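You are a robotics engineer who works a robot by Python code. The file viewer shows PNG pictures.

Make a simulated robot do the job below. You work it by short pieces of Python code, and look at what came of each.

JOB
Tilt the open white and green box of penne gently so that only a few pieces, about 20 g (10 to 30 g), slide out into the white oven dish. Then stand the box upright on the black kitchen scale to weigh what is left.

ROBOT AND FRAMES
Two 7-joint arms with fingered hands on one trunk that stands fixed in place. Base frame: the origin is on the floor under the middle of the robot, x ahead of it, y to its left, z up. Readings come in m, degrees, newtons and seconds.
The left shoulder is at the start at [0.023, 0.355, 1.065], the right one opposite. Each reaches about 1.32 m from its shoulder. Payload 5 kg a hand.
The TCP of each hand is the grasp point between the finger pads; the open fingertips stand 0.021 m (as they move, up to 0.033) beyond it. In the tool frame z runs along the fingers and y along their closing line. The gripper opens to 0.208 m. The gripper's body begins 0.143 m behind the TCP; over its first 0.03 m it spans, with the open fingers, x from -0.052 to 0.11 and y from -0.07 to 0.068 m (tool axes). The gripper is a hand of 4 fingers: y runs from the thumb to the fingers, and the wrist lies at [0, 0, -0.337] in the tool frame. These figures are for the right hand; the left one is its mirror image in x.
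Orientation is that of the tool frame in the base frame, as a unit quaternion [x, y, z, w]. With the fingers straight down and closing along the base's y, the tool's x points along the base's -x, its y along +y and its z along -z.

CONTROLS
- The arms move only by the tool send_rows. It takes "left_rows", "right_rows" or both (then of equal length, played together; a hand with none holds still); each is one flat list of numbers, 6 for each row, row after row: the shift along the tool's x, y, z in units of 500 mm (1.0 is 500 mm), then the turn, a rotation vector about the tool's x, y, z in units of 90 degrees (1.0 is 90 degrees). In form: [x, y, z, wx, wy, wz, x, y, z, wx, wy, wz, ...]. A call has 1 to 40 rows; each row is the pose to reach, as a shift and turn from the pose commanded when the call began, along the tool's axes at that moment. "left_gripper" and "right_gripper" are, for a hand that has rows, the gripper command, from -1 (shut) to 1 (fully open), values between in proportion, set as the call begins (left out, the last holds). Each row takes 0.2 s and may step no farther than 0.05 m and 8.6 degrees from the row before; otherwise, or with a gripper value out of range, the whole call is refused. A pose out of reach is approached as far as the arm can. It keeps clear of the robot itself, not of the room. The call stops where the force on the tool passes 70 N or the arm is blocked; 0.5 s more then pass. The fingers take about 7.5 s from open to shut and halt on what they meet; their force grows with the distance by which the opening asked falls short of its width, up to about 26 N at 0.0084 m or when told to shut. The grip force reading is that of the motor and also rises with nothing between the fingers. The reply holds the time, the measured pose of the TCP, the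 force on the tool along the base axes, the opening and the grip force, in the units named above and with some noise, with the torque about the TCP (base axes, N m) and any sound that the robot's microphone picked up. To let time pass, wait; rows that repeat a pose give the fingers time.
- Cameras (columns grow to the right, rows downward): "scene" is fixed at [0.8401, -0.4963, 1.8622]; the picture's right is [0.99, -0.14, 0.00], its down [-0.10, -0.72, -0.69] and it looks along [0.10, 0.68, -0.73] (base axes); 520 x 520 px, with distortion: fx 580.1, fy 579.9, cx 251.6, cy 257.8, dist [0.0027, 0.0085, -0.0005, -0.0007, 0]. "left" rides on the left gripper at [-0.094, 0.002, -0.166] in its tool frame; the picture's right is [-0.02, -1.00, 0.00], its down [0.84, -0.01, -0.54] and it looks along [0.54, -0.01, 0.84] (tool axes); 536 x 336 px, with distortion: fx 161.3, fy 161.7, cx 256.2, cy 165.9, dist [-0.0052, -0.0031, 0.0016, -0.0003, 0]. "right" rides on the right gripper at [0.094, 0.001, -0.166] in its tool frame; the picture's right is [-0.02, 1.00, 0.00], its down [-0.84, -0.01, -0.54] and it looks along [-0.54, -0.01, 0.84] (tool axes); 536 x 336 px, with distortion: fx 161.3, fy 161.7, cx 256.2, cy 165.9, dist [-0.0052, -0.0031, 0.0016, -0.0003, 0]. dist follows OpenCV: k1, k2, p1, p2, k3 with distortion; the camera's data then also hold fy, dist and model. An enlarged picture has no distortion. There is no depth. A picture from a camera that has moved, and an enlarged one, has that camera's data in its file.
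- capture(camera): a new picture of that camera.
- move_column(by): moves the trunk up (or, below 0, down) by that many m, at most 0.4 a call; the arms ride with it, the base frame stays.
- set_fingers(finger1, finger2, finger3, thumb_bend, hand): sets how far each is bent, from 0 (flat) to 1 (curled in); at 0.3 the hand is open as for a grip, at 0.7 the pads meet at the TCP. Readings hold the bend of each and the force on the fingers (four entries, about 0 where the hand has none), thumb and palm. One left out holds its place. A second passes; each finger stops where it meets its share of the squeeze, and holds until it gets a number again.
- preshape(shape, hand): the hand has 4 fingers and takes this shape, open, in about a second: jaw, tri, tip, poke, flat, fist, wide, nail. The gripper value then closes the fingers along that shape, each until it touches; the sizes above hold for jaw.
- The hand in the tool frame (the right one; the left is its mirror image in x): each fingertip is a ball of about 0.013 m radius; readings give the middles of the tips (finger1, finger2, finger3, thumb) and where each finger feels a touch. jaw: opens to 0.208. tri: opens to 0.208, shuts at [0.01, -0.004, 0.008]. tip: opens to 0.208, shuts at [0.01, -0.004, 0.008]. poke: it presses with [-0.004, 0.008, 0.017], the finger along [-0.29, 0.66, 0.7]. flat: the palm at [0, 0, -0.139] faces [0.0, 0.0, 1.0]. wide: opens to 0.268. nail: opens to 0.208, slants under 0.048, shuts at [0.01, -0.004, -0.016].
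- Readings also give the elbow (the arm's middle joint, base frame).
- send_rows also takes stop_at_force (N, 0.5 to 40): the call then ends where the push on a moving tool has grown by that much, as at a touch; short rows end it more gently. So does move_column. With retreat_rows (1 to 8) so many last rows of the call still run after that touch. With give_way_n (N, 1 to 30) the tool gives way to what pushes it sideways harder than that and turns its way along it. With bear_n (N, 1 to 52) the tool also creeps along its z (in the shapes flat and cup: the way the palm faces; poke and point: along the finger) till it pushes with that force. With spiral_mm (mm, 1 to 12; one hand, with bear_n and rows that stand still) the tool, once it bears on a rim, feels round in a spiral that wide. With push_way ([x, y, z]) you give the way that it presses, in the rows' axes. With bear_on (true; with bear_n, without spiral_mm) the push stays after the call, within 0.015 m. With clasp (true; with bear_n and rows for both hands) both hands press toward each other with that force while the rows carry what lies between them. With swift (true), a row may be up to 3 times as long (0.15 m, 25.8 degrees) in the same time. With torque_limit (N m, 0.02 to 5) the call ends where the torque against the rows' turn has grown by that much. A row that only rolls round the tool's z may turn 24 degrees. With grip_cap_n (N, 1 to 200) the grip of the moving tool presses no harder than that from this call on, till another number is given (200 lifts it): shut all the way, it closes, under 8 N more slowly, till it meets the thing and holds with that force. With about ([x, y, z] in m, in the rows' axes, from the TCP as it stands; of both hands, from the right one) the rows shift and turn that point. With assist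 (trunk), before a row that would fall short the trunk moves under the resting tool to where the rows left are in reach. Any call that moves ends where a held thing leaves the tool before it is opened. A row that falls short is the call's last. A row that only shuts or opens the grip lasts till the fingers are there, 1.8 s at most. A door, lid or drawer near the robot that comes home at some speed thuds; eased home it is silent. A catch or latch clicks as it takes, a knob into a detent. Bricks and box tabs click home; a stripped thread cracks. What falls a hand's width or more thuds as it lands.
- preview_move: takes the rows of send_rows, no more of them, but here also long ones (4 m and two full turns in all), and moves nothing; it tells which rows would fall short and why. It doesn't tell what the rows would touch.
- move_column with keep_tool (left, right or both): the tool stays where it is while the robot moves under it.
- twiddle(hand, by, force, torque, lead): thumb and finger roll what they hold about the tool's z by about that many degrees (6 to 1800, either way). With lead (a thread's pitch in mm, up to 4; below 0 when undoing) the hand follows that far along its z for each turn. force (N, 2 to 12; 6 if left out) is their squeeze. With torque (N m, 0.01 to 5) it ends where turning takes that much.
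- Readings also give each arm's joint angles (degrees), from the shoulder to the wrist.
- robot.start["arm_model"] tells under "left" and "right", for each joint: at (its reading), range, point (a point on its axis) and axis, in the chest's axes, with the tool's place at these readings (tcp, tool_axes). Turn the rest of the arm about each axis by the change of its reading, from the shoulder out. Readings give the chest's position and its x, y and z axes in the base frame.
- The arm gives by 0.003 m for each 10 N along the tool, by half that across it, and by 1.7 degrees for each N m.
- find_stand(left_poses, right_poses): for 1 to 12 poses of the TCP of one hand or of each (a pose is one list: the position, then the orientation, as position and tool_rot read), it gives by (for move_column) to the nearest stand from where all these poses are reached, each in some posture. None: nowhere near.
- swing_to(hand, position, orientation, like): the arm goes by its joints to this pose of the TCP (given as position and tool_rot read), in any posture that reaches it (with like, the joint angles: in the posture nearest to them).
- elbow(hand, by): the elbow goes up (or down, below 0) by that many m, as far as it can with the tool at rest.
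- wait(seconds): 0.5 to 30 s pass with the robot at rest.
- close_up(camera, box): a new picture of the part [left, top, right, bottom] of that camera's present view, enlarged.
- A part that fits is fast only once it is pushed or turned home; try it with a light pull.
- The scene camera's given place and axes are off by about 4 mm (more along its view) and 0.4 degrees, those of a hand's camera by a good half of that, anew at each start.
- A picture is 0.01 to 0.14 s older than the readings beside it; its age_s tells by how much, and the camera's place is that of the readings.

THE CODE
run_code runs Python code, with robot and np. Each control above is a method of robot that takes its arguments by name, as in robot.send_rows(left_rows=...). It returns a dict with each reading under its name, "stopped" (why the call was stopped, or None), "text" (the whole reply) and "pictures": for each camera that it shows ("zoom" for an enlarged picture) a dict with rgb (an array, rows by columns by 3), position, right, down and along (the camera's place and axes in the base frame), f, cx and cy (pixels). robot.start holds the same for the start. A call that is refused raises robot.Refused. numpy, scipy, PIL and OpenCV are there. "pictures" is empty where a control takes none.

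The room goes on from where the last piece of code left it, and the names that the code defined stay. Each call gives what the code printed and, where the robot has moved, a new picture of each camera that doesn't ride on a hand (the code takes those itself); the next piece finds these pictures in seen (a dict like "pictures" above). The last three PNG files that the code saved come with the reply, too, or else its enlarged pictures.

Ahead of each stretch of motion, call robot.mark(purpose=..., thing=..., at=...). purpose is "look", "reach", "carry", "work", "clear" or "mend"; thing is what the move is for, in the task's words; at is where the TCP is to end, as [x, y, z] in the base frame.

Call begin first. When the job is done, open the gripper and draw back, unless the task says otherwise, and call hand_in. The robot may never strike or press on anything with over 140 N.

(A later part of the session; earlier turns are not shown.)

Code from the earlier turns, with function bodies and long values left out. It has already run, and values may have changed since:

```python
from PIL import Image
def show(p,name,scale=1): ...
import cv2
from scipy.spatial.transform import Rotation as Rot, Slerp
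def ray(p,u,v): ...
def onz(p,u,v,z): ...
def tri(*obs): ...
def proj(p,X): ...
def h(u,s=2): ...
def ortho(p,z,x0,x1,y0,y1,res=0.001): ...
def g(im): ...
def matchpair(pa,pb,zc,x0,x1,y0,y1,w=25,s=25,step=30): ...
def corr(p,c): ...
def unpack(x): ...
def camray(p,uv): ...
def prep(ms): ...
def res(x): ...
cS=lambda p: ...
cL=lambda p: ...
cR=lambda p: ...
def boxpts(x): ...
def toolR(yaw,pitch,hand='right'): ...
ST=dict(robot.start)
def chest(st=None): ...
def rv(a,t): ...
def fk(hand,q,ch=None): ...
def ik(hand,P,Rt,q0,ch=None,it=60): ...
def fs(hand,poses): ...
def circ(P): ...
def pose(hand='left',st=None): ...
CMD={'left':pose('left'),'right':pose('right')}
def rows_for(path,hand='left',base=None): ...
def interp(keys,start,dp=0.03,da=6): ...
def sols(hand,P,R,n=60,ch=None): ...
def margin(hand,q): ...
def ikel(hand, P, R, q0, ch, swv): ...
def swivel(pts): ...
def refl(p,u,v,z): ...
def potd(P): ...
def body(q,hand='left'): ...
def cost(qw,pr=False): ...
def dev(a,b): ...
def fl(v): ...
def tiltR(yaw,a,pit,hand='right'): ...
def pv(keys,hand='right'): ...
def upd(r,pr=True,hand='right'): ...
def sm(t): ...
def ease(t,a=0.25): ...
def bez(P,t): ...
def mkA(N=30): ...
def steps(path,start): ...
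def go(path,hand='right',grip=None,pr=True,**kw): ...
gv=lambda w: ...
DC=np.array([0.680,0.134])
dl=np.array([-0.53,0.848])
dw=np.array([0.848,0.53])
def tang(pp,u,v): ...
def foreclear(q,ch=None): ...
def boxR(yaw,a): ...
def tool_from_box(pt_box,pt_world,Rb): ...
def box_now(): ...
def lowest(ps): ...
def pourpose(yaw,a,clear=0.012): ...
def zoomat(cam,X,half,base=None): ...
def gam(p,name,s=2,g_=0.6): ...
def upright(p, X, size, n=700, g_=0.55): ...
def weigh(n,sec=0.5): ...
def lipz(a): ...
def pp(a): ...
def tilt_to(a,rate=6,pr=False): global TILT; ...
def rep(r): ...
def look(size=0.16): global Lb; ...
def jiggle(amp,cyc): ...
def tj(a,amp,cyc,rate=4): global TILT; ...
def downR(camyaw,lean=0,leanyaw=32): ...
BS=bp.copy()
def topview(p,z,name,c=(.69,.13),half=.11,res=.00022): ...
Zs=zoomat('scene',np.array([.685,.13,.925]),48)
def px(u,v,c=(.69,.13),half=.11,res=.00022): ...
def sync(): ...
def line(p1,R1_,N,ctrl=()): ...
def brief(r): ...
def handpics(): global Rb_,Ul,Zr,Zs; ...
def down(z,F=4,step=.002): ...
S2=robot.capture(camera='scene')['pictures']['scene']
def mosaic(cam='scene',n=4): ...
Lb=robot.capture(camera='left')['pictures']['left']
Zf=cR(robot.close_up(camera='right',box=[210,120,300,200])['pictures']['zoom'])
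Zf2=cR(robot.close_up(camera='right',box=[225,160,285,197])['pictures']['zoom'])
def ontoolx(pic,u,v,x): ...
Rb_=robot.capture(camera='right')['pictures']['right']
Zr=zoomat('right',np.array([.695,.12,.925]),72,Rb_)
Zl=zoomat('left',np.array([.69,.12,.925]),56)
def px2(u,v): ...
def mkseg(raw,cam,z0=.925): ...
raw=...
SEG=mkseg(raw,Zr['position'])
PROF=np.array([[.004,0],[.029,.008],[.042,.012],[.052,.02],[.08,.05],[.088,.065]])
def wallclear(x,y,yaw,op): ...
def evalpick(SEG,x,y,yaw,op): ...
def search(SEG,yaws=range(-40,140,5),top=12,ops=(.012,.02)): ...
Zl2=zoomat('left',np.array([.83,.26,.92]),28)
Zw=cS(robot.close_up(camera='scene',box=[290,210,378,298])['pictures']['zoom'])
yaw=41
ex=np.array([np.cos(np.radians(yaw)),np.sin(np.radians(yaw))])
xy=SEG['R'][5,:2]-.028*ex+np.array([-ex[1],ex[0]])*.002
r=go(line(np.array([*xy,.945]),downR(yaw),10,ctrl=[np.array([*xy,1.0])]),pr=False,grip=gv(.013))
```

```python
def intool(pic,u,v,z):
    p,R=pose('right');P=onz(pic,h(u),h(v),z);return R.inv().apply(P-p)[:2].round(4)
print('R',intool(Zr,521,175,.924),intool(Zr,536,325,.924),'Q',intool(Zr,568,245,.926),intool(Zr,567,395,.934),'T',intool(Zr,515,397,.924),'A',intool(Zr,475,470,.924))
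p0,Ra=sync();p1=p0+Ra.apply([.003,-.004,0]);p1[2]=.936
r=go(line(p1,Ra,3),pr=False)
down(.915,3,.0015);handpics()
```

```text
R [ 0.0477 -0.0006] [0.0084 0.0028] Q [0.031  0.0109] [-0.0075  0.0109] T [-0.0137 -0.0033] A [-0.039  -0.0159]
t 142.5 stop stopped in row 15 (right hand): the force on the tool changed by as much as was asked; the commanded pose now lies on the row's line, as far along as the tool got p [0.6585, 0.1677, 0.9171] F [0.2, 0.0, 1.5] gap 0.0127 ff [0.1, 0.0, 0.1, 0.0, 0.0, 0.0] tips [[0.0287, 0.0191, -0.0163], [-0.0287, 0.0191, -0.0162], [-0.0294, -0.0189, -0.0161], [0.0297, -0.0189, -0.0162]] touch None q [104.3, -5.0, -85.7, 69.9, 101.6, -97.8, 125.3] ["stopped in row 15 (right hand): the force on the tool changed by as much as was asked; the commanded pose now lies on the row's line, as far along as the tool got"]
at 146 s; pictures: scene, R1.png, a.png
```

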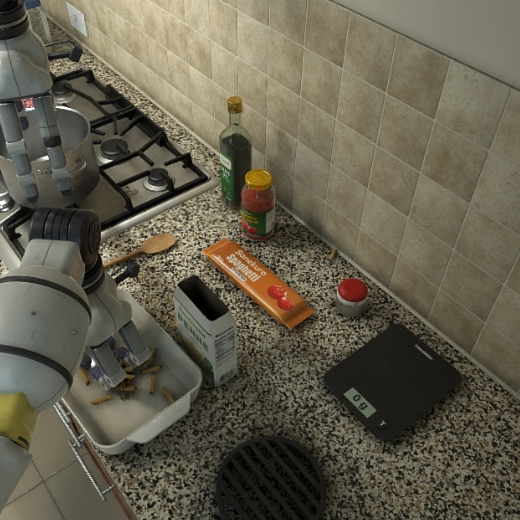

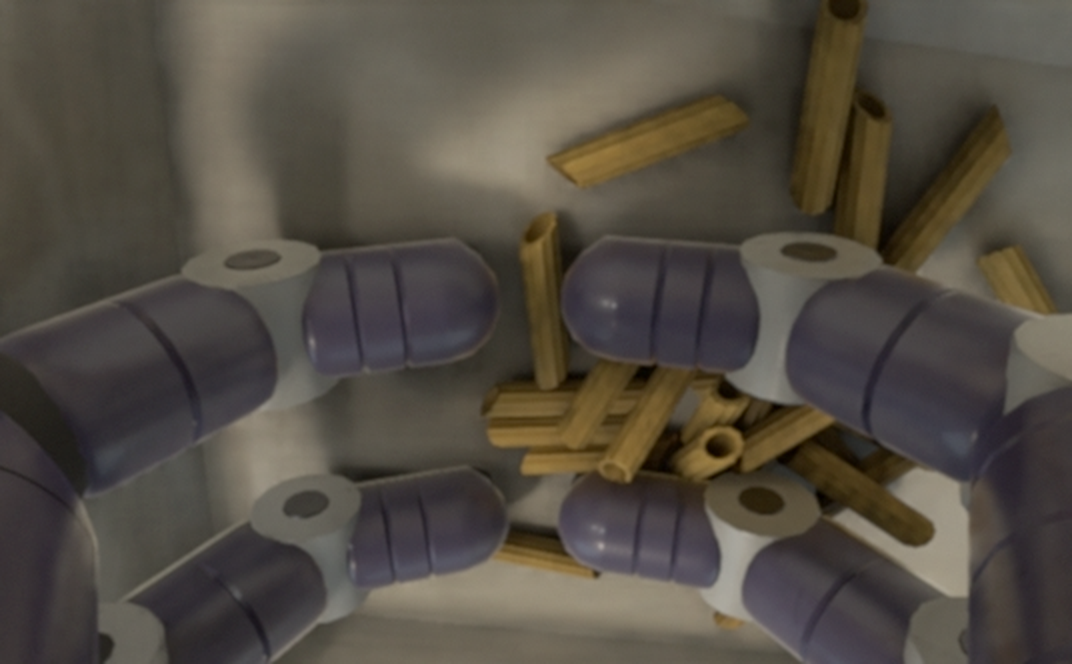

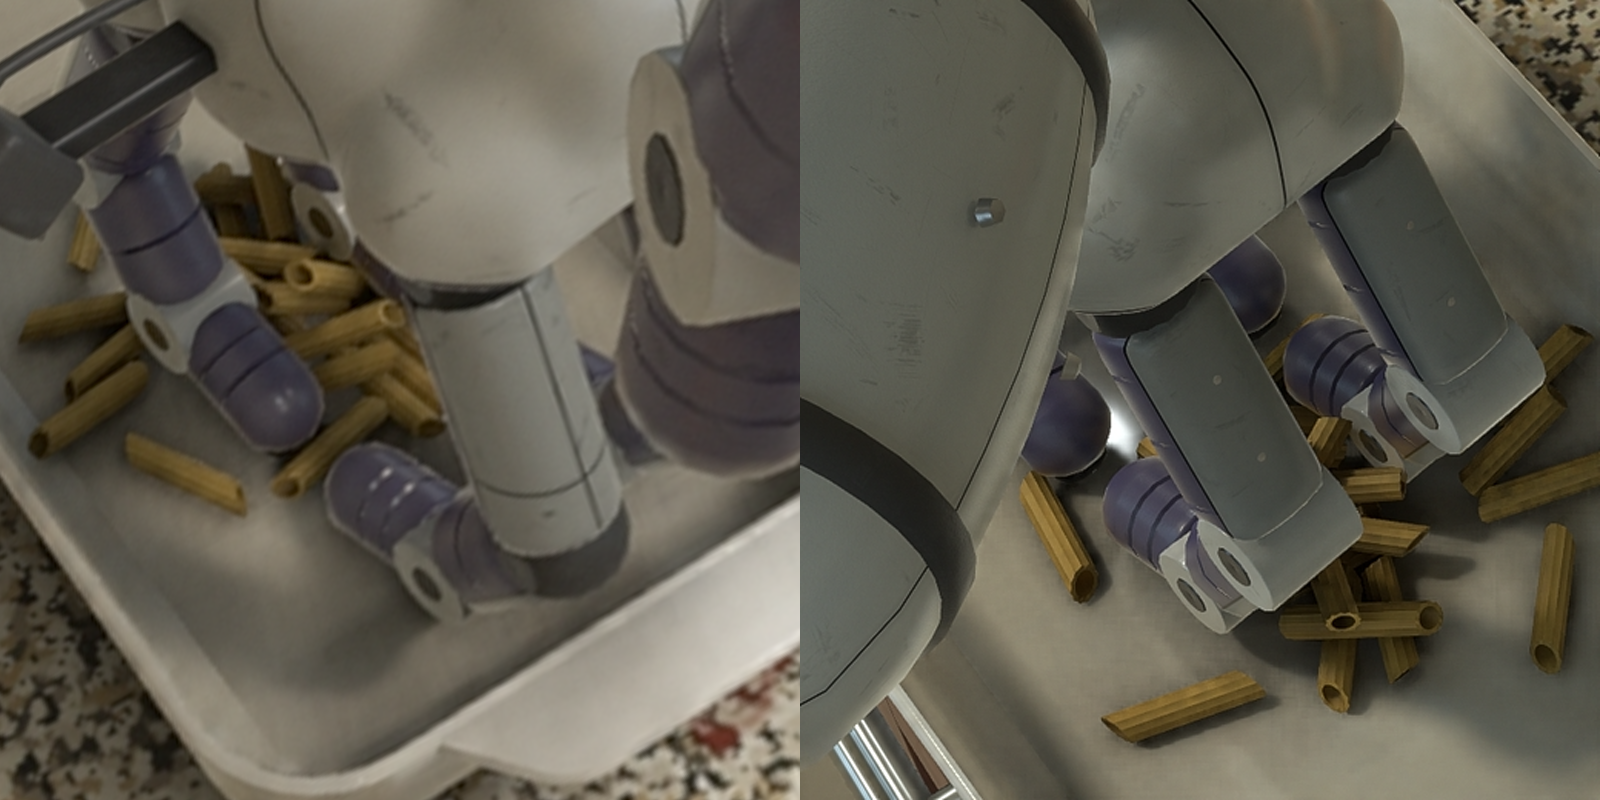

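```python
sync();r=go([CMD['right']],pr=False,grip=gv(.0005),grip_cap_n=2);brief(r)
handpics()
```

```text
t 149.6 stop None p [0.6589, 0.1687, 0.919] F [-0.17, -0.01, 1.62] gap 0.0001 ff [0.0, 0.0, 0.0, 0.1, 0.1, 0.0] tips [[0.0287, 0.0106, -0.0139], [-0.0285, 0.0119, -0.014], [-0.0294, -0.0096, -0.0133], [0.0287, -0.01, -0.014]] touch None q [104.4, -5.0, -85.6, 69.9, 101.6, -97.8, 125.4] []
at 152 s; pictures: scene, R1.png, a.png
```

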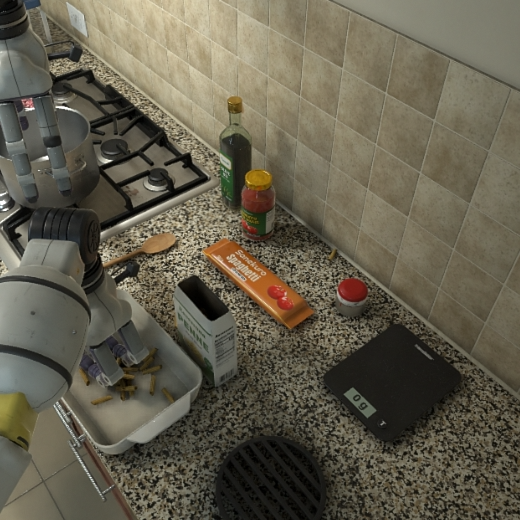

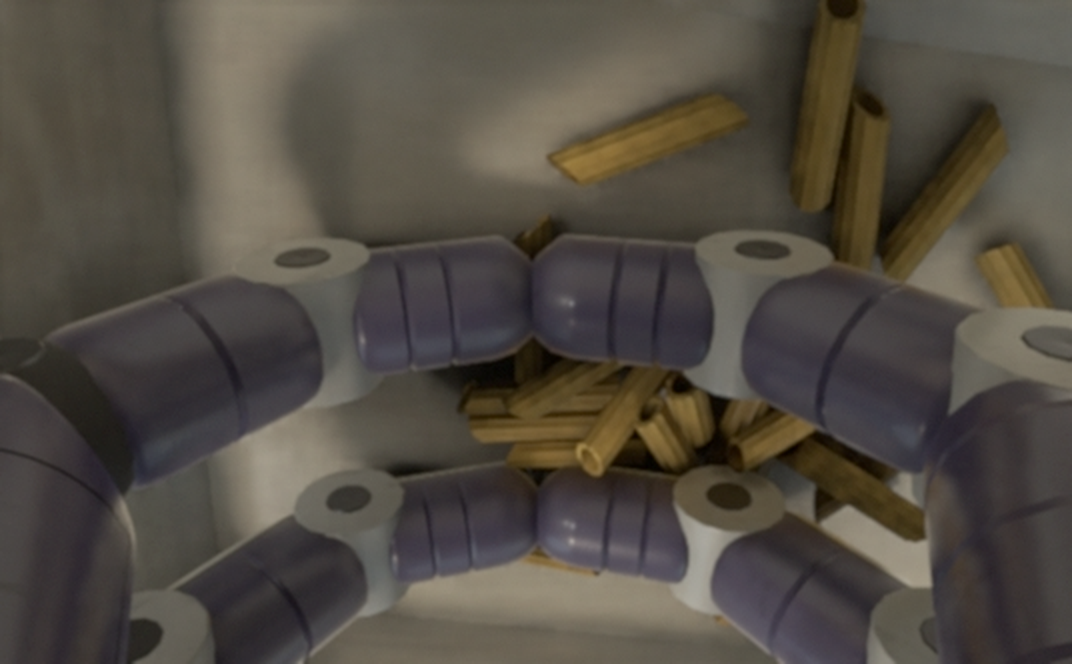

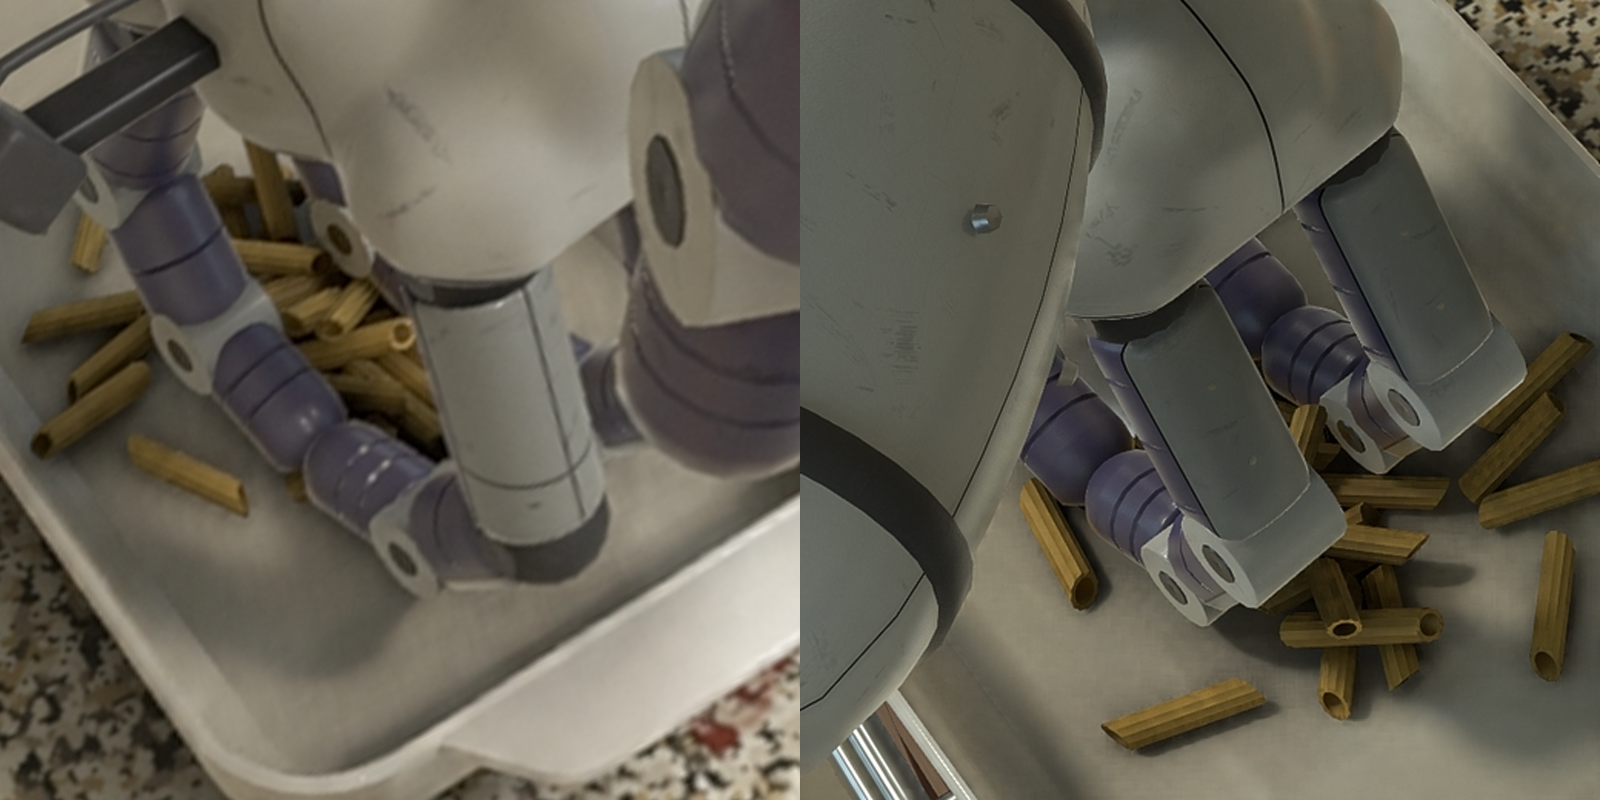

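```python
p0,Ra=sync();r=go([(p0+[0,0,z],Ra) for z in (.001,.003,.006,.01,.015,.02,.026,.032,.038)],pr=False);brief(r)
handpics()
```

```text
t 157.6 stop None p [0.6605, 0.169, 0.9563] F [-0.4, -0.7, 0.5] gap 0.0001 ff [0.0, 0.0, 0.1, 0.0, 0.1, 0.1] tips [[0.0287, 0.0106, -0.0139], [-0.0285, 0.0119, -0.014], [-0.0288, -0.0087, -0.014], [0.0293, -0.0101, -0.0152]] touch None q [106.2, -5.7, -83.8, 67.6, 102.6, -100.3, 124.4] []
at 161 s; pictures: scene, R1.png, a.png
```

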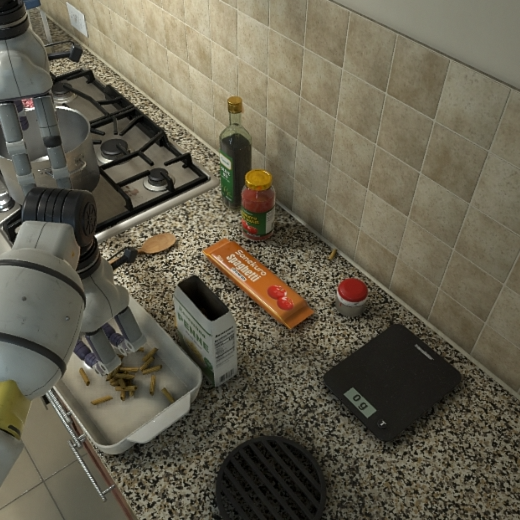

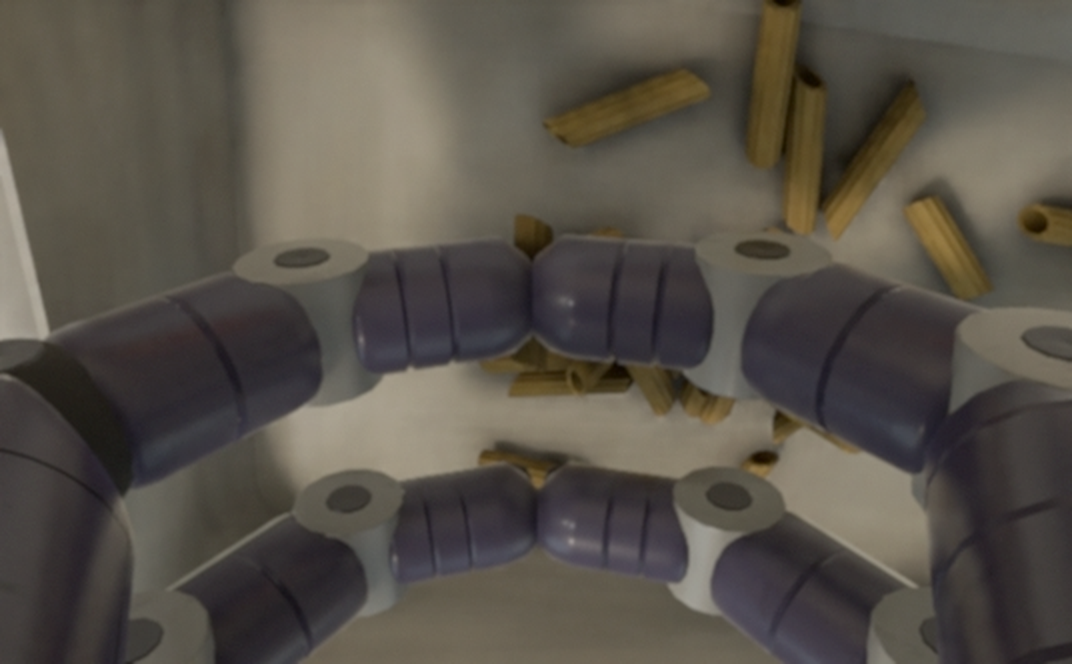

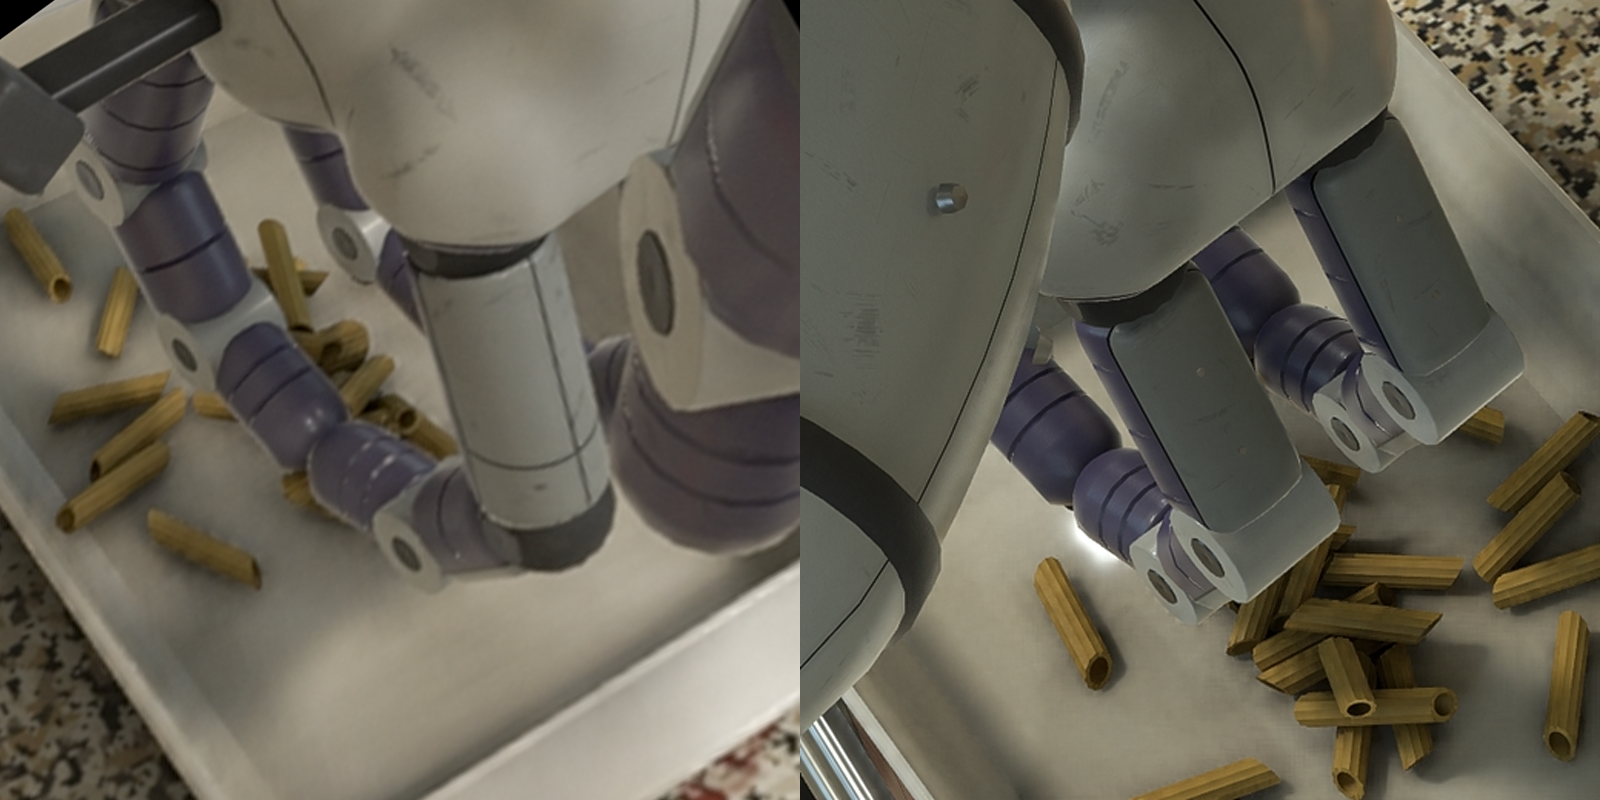

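```python
def curyaw():
    x=CMD['right'][1].apply([1,0,0]);return np.degrees(np.arctan2(x[1],x[0]))
def to_box(xoff,N=18,yaw1=118,lean=16,zd=1.122):
    p0,Ra=sync();y0=curyaw()
    if y0<-30:y0+=360
    Rd=downR(yaw1,lean,yaw1-90);Pd=np.array([BS[0],BS[1],zd])-Rd.apply([xoff,0,-.004])
    path=[]
    for k in range(1,N+1):
        t=ease(k/N);yw=y0+(yaw1-y0)*t**1.2
        path.append((bez([p0,np.array([p0[0],p0[1],1.15]),np.array([p0[0]+.02,p0[1],1.16]),Pd+[-.04,-.01,.025],Pd],t),downR(yw,lean*t**2,yaw1-90)))
    return path
path=to_box(.029);print(steps(path,CMD['right']),pv(path))
for p_,R_ in path: print(p_,round((p_[:2]-DC)@dw,3))
```

```text
(np.float64(0.03326100543288216), np.float64(6.722346371409757)) every row is in reach
[0.6605 0.169  0.9626] 0.002
[0.6606 0.169  0.9806] 0.002
[0.6613 0.1689 1.0079] 0.003
[0.6635 0.1685 1.0406] 0.004
[0.6685 0.1672 1.0735] 0.008
[0.6769 0.1648 1.0991] 0.014
[0.6888 0.1611 1.1177] 0.022
[0.7041 0.1561 1.1303] 0.032
[0.7227 0.15   1.1379] 0.045
[0.744  0.143  1.1415] 0.059
[0.7673 0.1356 1.1419] 0.075
[0.7915 0.1284 1.1397] 0.092
[0.8156 0.122  1.1356] 0.109
[0.8373 0.1174 1.1303] 0.125
[0.8525 0.1155 1.1253] 0.136
[0.8615 0.1154 1.1214] 0.144
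[0.8661 0.1159 1.119 ] 0.148
[0.8675 0.1162 1.1182] 0.15
at 164 s; pictures: scene
```

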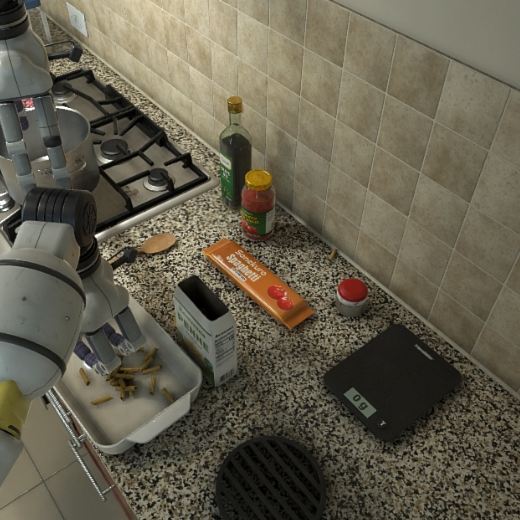

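```python
path=to_box(.029,zd=1.126)
robot.mark(purpose='mend',thing='surplus penne',at=fl(path[-1][0]))
r=go(path,pr=False);brief(r)
def boxpics():
    global Zr,Zs
    Zr=cR(robot.close_up(camera='right',box=[145,75,371,215])['pictures']['zoom'])
    Zs=zoomat('scene',np.array([BS[0],BS[1],1.11]),55,S2)
    Image.fromarray(np.hstack([cv2.resize(Zr['rgb'],(840,520),interpolation=cv2.INTER_CUBIC),Zs['rgb']])).save('box.png')
boxpics()
```

```text
t 168.2 stop None p [0.8657, 0.1157, 1.1223] F [0.2, -0.2, 0.1] gap 0.0001 ff [0.0, 0.0, 0.0, 0.1, 0.0, 0.0] tips [[0.0287, 0.0106, -0.0139], [-0.0285, 0.0119, -0.014], [-0.0288, -0.0087, -0.014], [0.0293, -0.0101, -0.0152]] touch None q [114.8, -9.0, -82.7, 37.1, 96.5, -95.9, 20.5] []
at 169 s; pictures: scene, box.png
```

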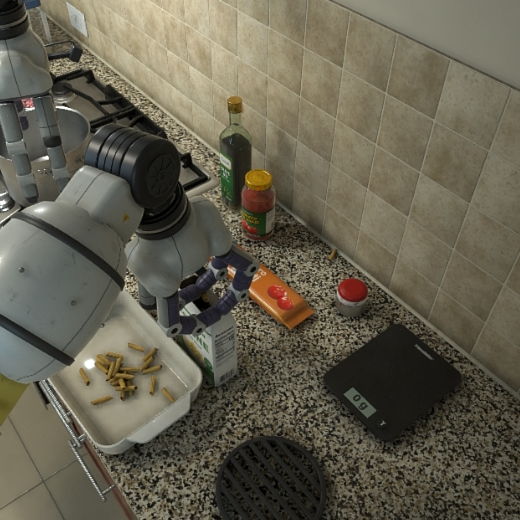

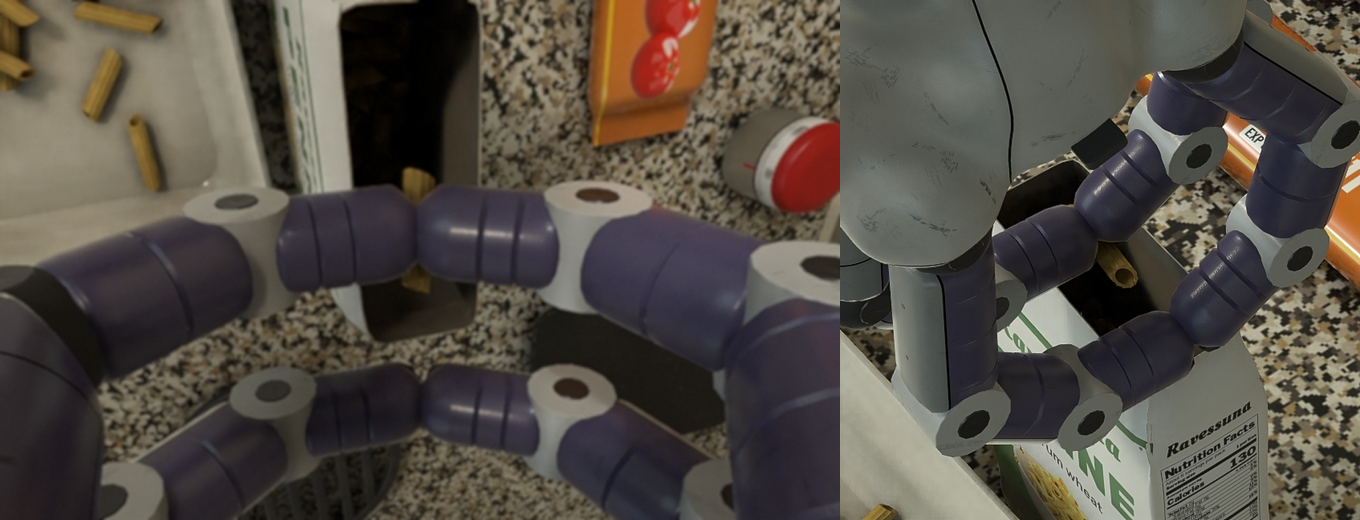

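```python
def release():
    sync();r=go([CMD['right']]*2,pr=False,grip=gv(.015),grip_cap_n=200);brief(r);boxpics()
def dishpics():
    global Zl,Zsd
    Zl=zoomat('left',np.array([.69,.12,.925]),56,Lb);topview(Zl,.923,'b',c=(.70,.12),half=.12,res=.00024)
    Zsd=zoomat('scene',np.array([.70,.12,.925]),62,S2);topview(Zsd,.923,'a',c=(.70,.12),half=.12,res=.00024)
release();dishpics()
```

```text
t 173.3 stop None p [0.8657, 0.1158, 1.1203] F [-0.2, -0.04, -0.14] gap 0.015 ff [0.0, 0.0, 0.0, 0.1, 0.0, 0.0] tips [[0.0287, 0.02, -0.0159], [-0.0293, 0.0203, -0.016], [-0.0289, -0.02, -0.0148], [0.0291, -0.0192, -0.0162]] touch None q [114.7, -9.1, -82.7, 36.8, 96.5, -95.9, 20.3] []
at 174 s; pictures: scene, box.png, b.png, a.png
```

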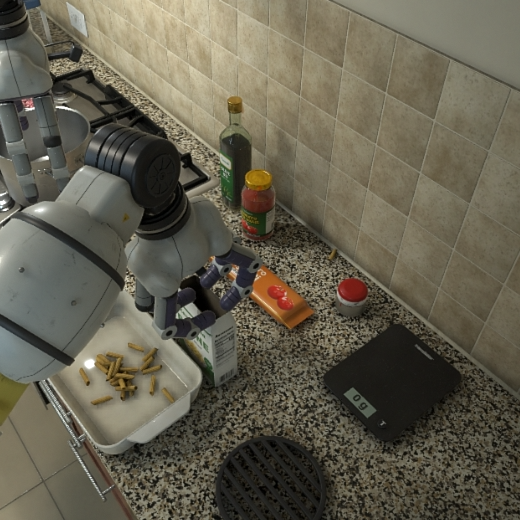

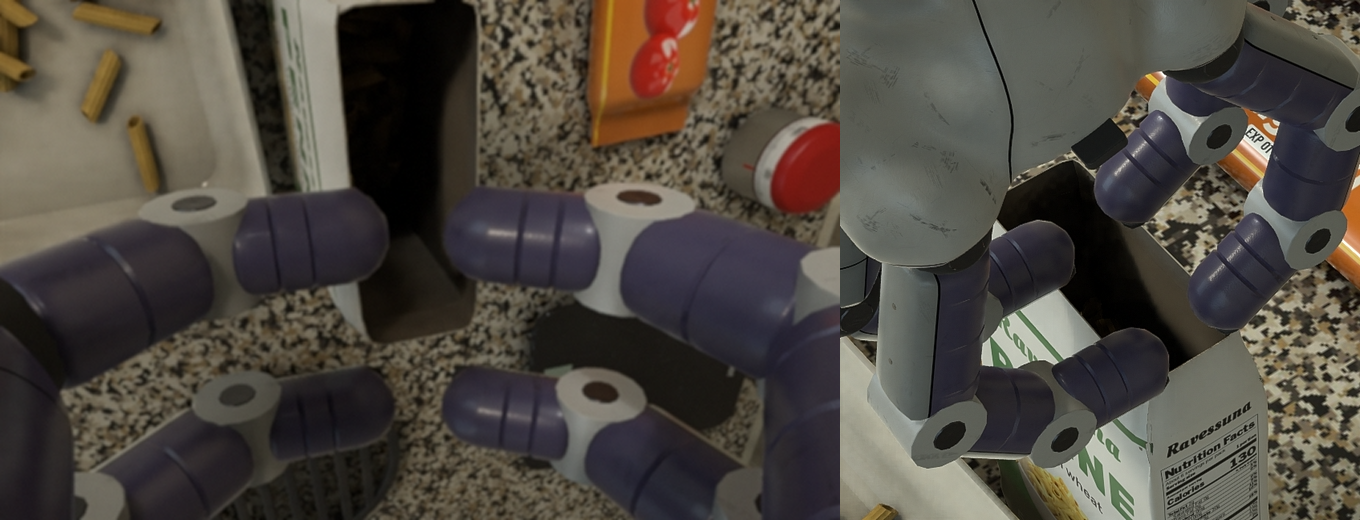

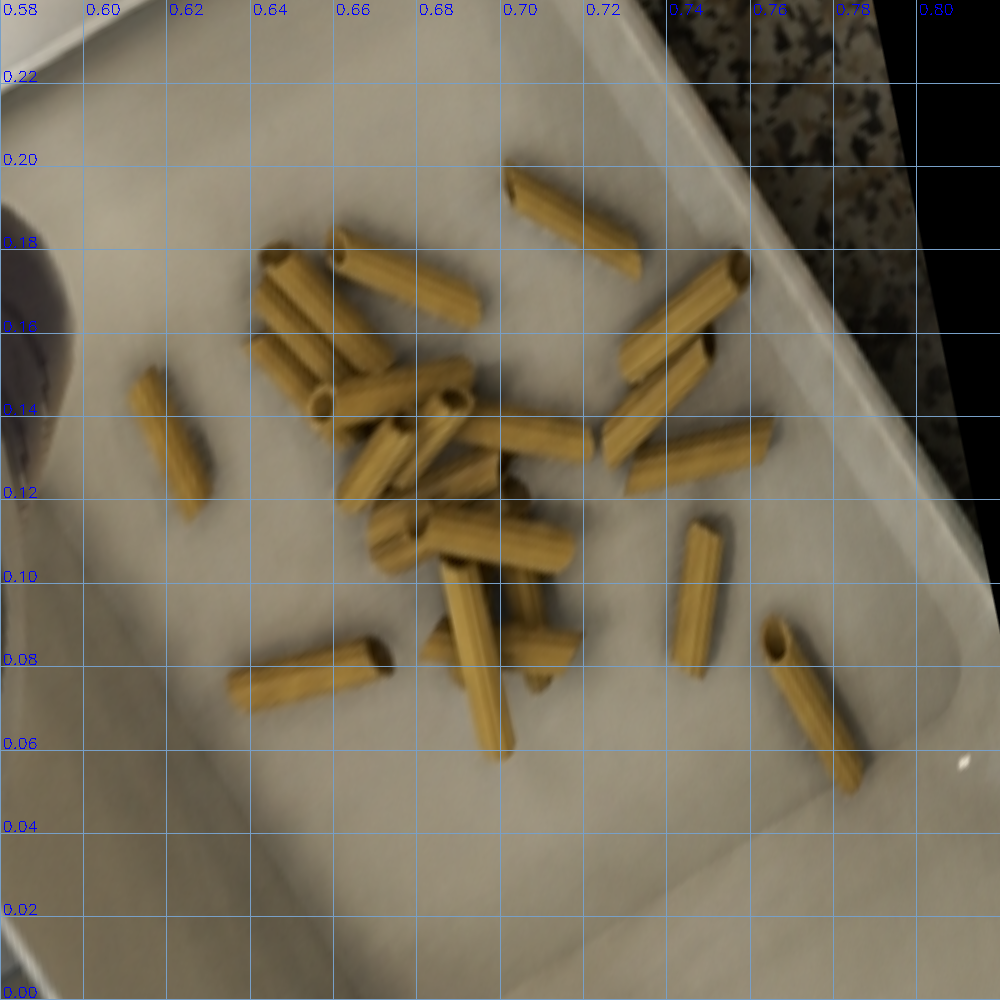

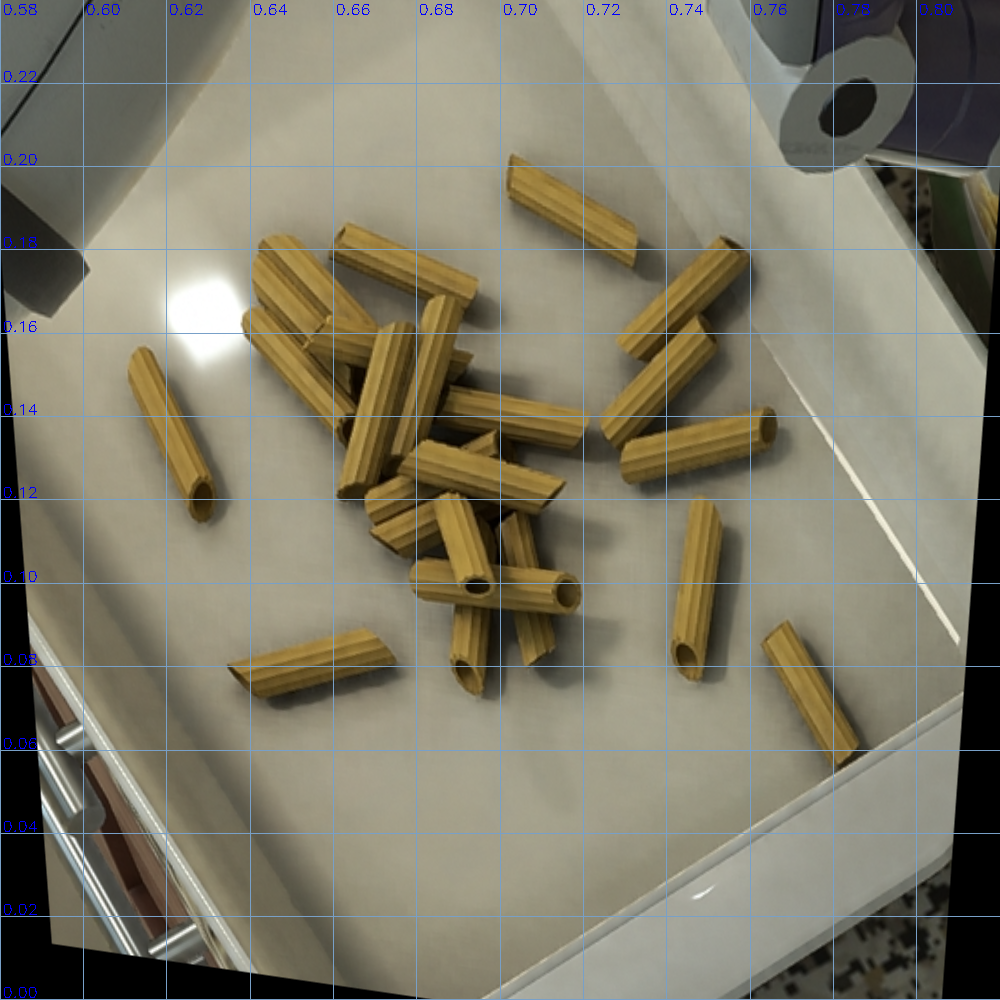

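```python
def seg2(raw):
    S={}
    for k,v in raw.items():
        E=[]
        for (u,w_,hh) in((v[0],v[1],v[4]),(v[2],v[3],v[5])):
            P=px2(u,w_);cam=Zsd['position'];P=P+(cam[:2]-P)*(hh/1000)/(cam[2]-.923)+[.0035,-.0013];E.append([*P,.004+hh/1000])
        S[k]=np.linspace(E[0],E[1],11)
    return S
raw={'A':(140,360,203,510,0,0),'C':(240,680,385,645,0,0),'P':(512,175,635,247,0,0),'D':(625,350,738,248,0,1),'E':(608,435,705,328,0,0),'F':(623,465,772,426,0,0),'G':(705,505,686,668,0,0),'O':(775,632,850,765,0,0),
'Q':(338,243,475,295,0,0),'U':(272,245,380,355,0,0),'S':(260,265,365,390,0,0),'T':(252,318,355,430,0,0),'N':(318,330,470,368,11,0),'a':(352,490,400,328,0,18),'b':(400,455,445,302,0,14),'c':(432,402,583,432,0,0),'d':(410,455,555,495,10,7),'e':(370,510,500,445,0,0),'f':(380,542,515,480,0,0),'g':(447,500,480,590,8,23),'h':(415,577,575,595,8,8),'i':(507,500,540,655,0,0),'j':(478,530,467,685,0,0)}
SEG=seg2(raw)
def evalpick(SEG,x,y,yaw,op):
    P=np.array(list(SEG.values()));ex=np.array([np.cos(np.radians(yaw)),np.sin(np.radians(yaw))]);ey=np.array([ex[1],-ex[0]])
    a=(P[...,:2]-[x,y])@ex;b=(P[...,:2]-[x,y])@ey;hh=P[...,2];names=list(SEG)
    ang=np.degrees(np.arctan2(np.abs(b[:,-1]-b[:,0]),np.abs(a[:,-1]-a[:,0])))
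    got=[];ok=np.zeros(len(P),bool);q_=0
    for sg in(1,-1):
        inl=np.abs(a-sg*.029)<.009
        m=(np.abs(a[:,5]-sg*.029)<.0085)&(np.where(inl,np.abs(b),0).max(1)<op/2+.0005)&(hh.max(1)<.009)&(ang<35)
        if m.sum()==1: ok|=m;i=np.argmax(m);got.append((names[i],sg,int(ang[i]),round(float(a[i,5]-sg*.029),4)));q_+=abs(a[i,5]-sg*.029)*30+abs(b[i,5])*10+ang[i]/150
    lane=np.abs(np.abs(a)-.029)
    under=np.interp(np.abs(b)-op/2,PROF[:,0],PROF[:,1])
    pen=np.minimum(hh+.004-under,.0155-lane).max(1);pen[ok]=0
    inz=np.minimum(op/2+.006-np.abs(b),.013-lane).max(1);inz[ok]=0
    return np.maximum(pen,0),np.maximum(inz,0),got,q_
def search(SEG,yaws=range(-40,140,5),top=10,ops=(.008,.014,.022)):
    out=[];names=list(SEG)
    for k,sg_ in SEG.items():
        if sg_[:,2].max()>=.009: continue
        best=None
        for yaw in yaws:
            ex=np.array([np.cos(np.radians(yaw)),np.sin(np.radians(yaw))]);ey=np.array([ex[1],-ex[0]])
            d=sg_[-1,:2]-sg_[0,:2]
            if abs(d@ex)/np.linalg.norm(d)<.82: continue
            for op in ops:
              for sg in(1,-1):
                for da in(-.008,-.004,0,.004,.008):
                  for db in(-.006,-.004,-.002,0,.002,.004,.006):
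                    x,y=sg_[5,:2]-(sg*.029+da)*ex+db*ey
                    wc=wallclear(x,y,yaw,op)
                    if wc<-.002: continue
                    pen,inz,got,q_=evalpick(SEG,x,y,yaw,op)
                    if k not in [g_[0] for g_ in got]: continue
                    sc=len(got)-pen.sum()*30-inz.sum()*300-q_+min(wc,0)*100
                    if best is None or sc>best[0]: best=(sc,x,y,yaw,op,wc,got,{names[i]:round(float(v*1000)) for i,v in enumerate(pen) if v>0.001},{names[i]:round(float(v*1000),1) for i,v in enumerate(inz) if v>0})
        if best: out.append(best)
    out.sort(key=lambda t:-t[0])
    for o in out[:top]: print([float(np.round(v,4)) for v in o[:6]],o[6:])
    return out
o=search(SEG)
```

```text
[0.2512, 0.6548, 0.1864, -25.0, 0.008, 0.0012] ([('Q', 1, 4, 0.0)], {'U': 5, 'S': 3, 'N': 11, 'a': 4}, {})
[-0.2086, 0.6344, 0.179, 120.0, 0.008, 0.0017] ([('T', -1, 12, -0.008)], {'A': 1, 'Q': 1, 'U': 5, 'S': 7, 'N': 7}, {'S': 0.6})
[-0.4473, 0.6446, 0.1902, 130.0, 0.008, 0.0109] ([('U', -1, 4, -0.0)], {'Q': 7, 'S': 8, 'T': 5, 'N': 4}, {'Q': 1.0, 'S': 1.3})
[-1.4, 0.6347, 0.1884, 130.0, 0.008, 0.0032] ([('S', -1, 0, -0.008)], {'Q': 5, 'U': 8, 'T': 8}, {'U': 4.1, 'T': 1.0})
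[-1.4866, 0.6926, 0.0942, 20.0, 0.008, 0.0133] ([('C', -1, 6, -0.008)], {'c': 2, 'd': 14, 'f': 3, 'h': 13, 'i': 6}, {'h': 0.7, 'i': 2.6})
[-1.5166, 0.7133, 0.0754, 95.0, 0.008, 0.0003] ([('i', 1, 7, -0.004)], {'d': 5, 'f': 3, 'g': 14, 'h': 9, 'j': 7}, {'d': 2.2, 'h': 1.8})
[-1.5297, 0.6762, 0.1381, 5.0, 0.008, 0.0236] ([('c', 1, 16, -0.0)], {'Q': 2, 'S': 2, 'T': 6, 'N': 7, 'b': 4, 'd': 12, 'e': 8, 'f': 5, 'g': 8, 'h': 4, 'i': 4, 'j': 1}, {'T': 0.3, 'e': 1.5})
[-4.6374, 0.668, 0.117, 25.0, 0.008, 0.0152] ([('e', 1, 1, -0.008)], {'A': 6, 'C': 2, 'S': 1, 'N': 8, 'a': 13, 'b': 13, 'c': 8, 'd': 14, 'f': 7, 'g': 7, 'h': 7, 'i': 6, 'j': 5}, {'b': 1.7, 'c': 2.1, 'd': 4.4})
[-4.9882, 0.709, 0.0621, 115.0, 0.008, -0.0002] ([('j', 1, 29, 0.004)], {'C': 4, 'g': 14, 'h': 15, 'i': 6}, {'g': 7.1, 'h': 7.7})
[-5.1351, 0.711, 0.1252, 30.0, 0.008, 0.0131] ([('E', 1, 17, 0.008), ('f', -1, 5, 0.007)], {'D': 6, 'F': 7, 'G': 2, 'N': 6, 'a': 11, 'b': 6, 'c': 2, 'd': 11, 'e': 7, 'g': 15, 'h': 13, 'i': 2, 'j': 7}, {'F': 0.7, 'd': 3.0, 'g': 6.3, 'j': 1.9})
at 174 s; pictures: none, as the robot has not moved
```

```python
def from_box(xy,yaw,N=18,lean=16,zh=.946):
    p0,Ra=sync();y0=curyaw();P1=np.array([*xy,zh]);path=[]
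    for k in range(1,N+1):
        t=ease(k/N);yw=y0+(yaw-y0)*(1-(1-min(t,1))**1.2)
        path.append((bez([p0,p0+[-.04,-.01,.03],np.array([xy[0]+.02,xy[1],1.16]),np.array([*xy,1.15]),P1],t),downR(yw,lean*(1-t)**2,y0-90)))
    return path
def toolview(name='tv',z=.923):
    # top view of the floor in the hand's frame (x up, y right), 0.15 mm per pixel
    global Zr
    Zr=cR(robot.close_up(camera='right',box=[160,75,353,195])['pictures']['zoom'])
    p,R=pose('right');ex=R.apply([1,0,0]);ex[2]=0;ex/=np.linalg.norm(ex);ey=np.array([ex[1],-ex[0],0]);res=.00015;n=900
    src=np.float32([[0,0],[n,0],[n,n],[0,n]]);W=np.array([[p[0],p[1],z]+ex*(n/2-v)*res+ey*(u-n/2)*res for u,v in src])
    H=cv2.getPerspectiveTransform(np.float32(proj(Zr,W)),src);im=cv2.warpPerspective(Zr['rgb'],H,(n,n),flags=cv2.INTER_CUBIC)
    im=(255*(im/255.)**.75).astype(np.uint8)
    for k in range(-60,61,10):
        c=int(n/2+k/1000/res);cv2.line(im,(c,0),(c,n if k==0 else 12),(0,200,255),1);cv2.putText(im,str(k),(c+2,26),0,.45,(0,0,255),1)
        c=int(n/2-k/1000/res);cv2.line(im,(0,c),(12,c),(0,200,255),1);cv2.putText(im,str(k),(14,c+4),0,.45,(0,0,255),1)
    tp=np.array(ST['right_fingertips'])
    for t in tp:
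        yn=t[1]-np.sign(t[1])*.0093;u=int(n/2+yn/res);u2=int(n/2+(yn+np.sign(t[1])*.025)/res)
        cv2.rectangle(im,(u,int(n/2-(t[0]+.011)/res)),(u2,int(n/2-(t[0]-.011)/res)),(0,255,0),1)
    Image.fromarray(im).save(name+'.png')
def hover(xy,yaw,op):
    path=from_box(xy,yaw);t=pv(path);print(steps(path,CMD['right']),t);assert t.startswith('every')
    robot.mark(purpose='mend',thing='surplus penne',at=[*fl(xy),.918])
    r=go(path,pr=False,grip=gv(op));brief(r);toolview()
hover([.6548,.1864],156,.012)
```

```text
(np.float64(0.035118658773967554), np.float64(3.7010721158912276)) every row is in reach
t 177.7 stop None p [0.6549, 0.1854, 0.948] F [0.2, -0.2, 0.3] gap 0.0117 ff [0.0, 0.0, 0.1, 0.0, 0.1, 0.0] tips [[0.0291, 0.0193, -0.0151], [-0.0288, 0.0193, -0.0149], [-0.0285, -0.0185, -0.0162], [0.0286, -0.0183, -0.015]] touch None q [107.2, -7.4, -85.9, 66.0, 104.4, -98.6, 9.2] []
at 178 s; pictures: scene, tv.png
```

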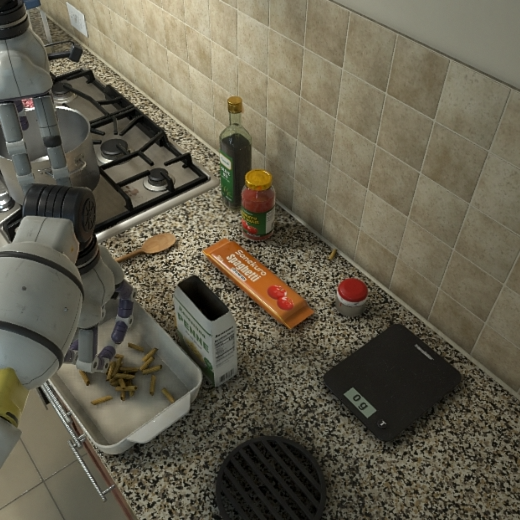

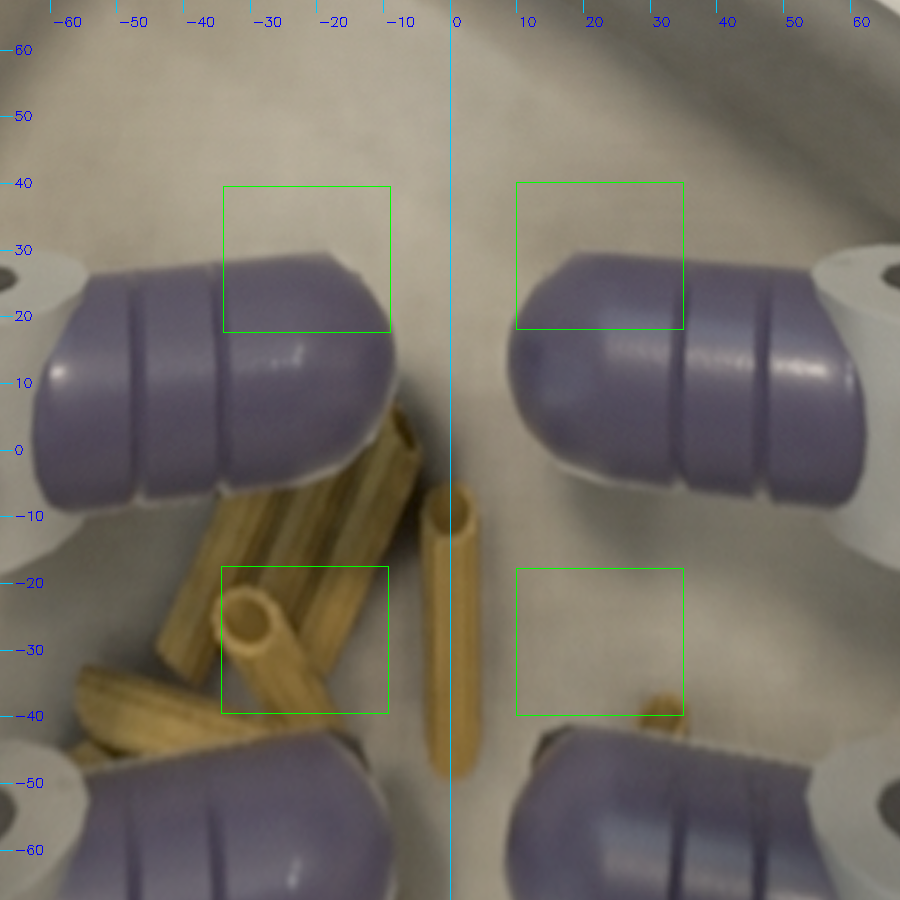

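```python
def descend(dx=0,dy=0,dyaw=0,step=.0015):
    p0,Ra=sync();Rn=Rot.from_euler('z',dyaw,degrees=True)*Ra;p1=p0+Ra.apply([dx,dy,0]);n=int(np.ceil((p0[2]-.915)/step));path=[]
    sl=Slerp([0,1],Rot.concatenate([Ra,Rn]))
    for k in range(1,n+1):
        s_=min(1,k/4);P=p0+(p1-p0)*s_;P[2]=p0[2]+(.915-p0[2])*k/n;path.append((P,sl(s_)))
    r=go(path,pr=False,stop_at_force=3);CMD['right']=(pose('right')[0],Rn);brief(r);handpics();toolview()
descend(.001,.002)
```

```text
t 182.5 stop stopped in row 22 (right hand): the force on the tool changed by as much as was asked; the commanded pose now lies on the row's line, as far along as the tool got p [0.6547, 0.1876, 0.9165] F [0.3, 0.1, 0.9] gap 0.0116 ff [0.0, 0.3, 0.0, 0.1, 0.0, 0.0] tips [[0.0291, 0.0193, -0.0151], [-0.0288, 0.0193, -0.0149], [-0.0283, -0.0195, -0.0148], [0.0286, -0.0183, -0.015]] touch None q [105.1, -7.3, -86.6, 67.3, 102.8, -97.2, 9.9] ["stopped in row 22 (right hand): the force on the tool changed by as much as was asked; the commanded pose now lies on the row's line, as far along as the tool got"]
at 186 s; pictures: scene, R1.png, a.png, tv.png
```

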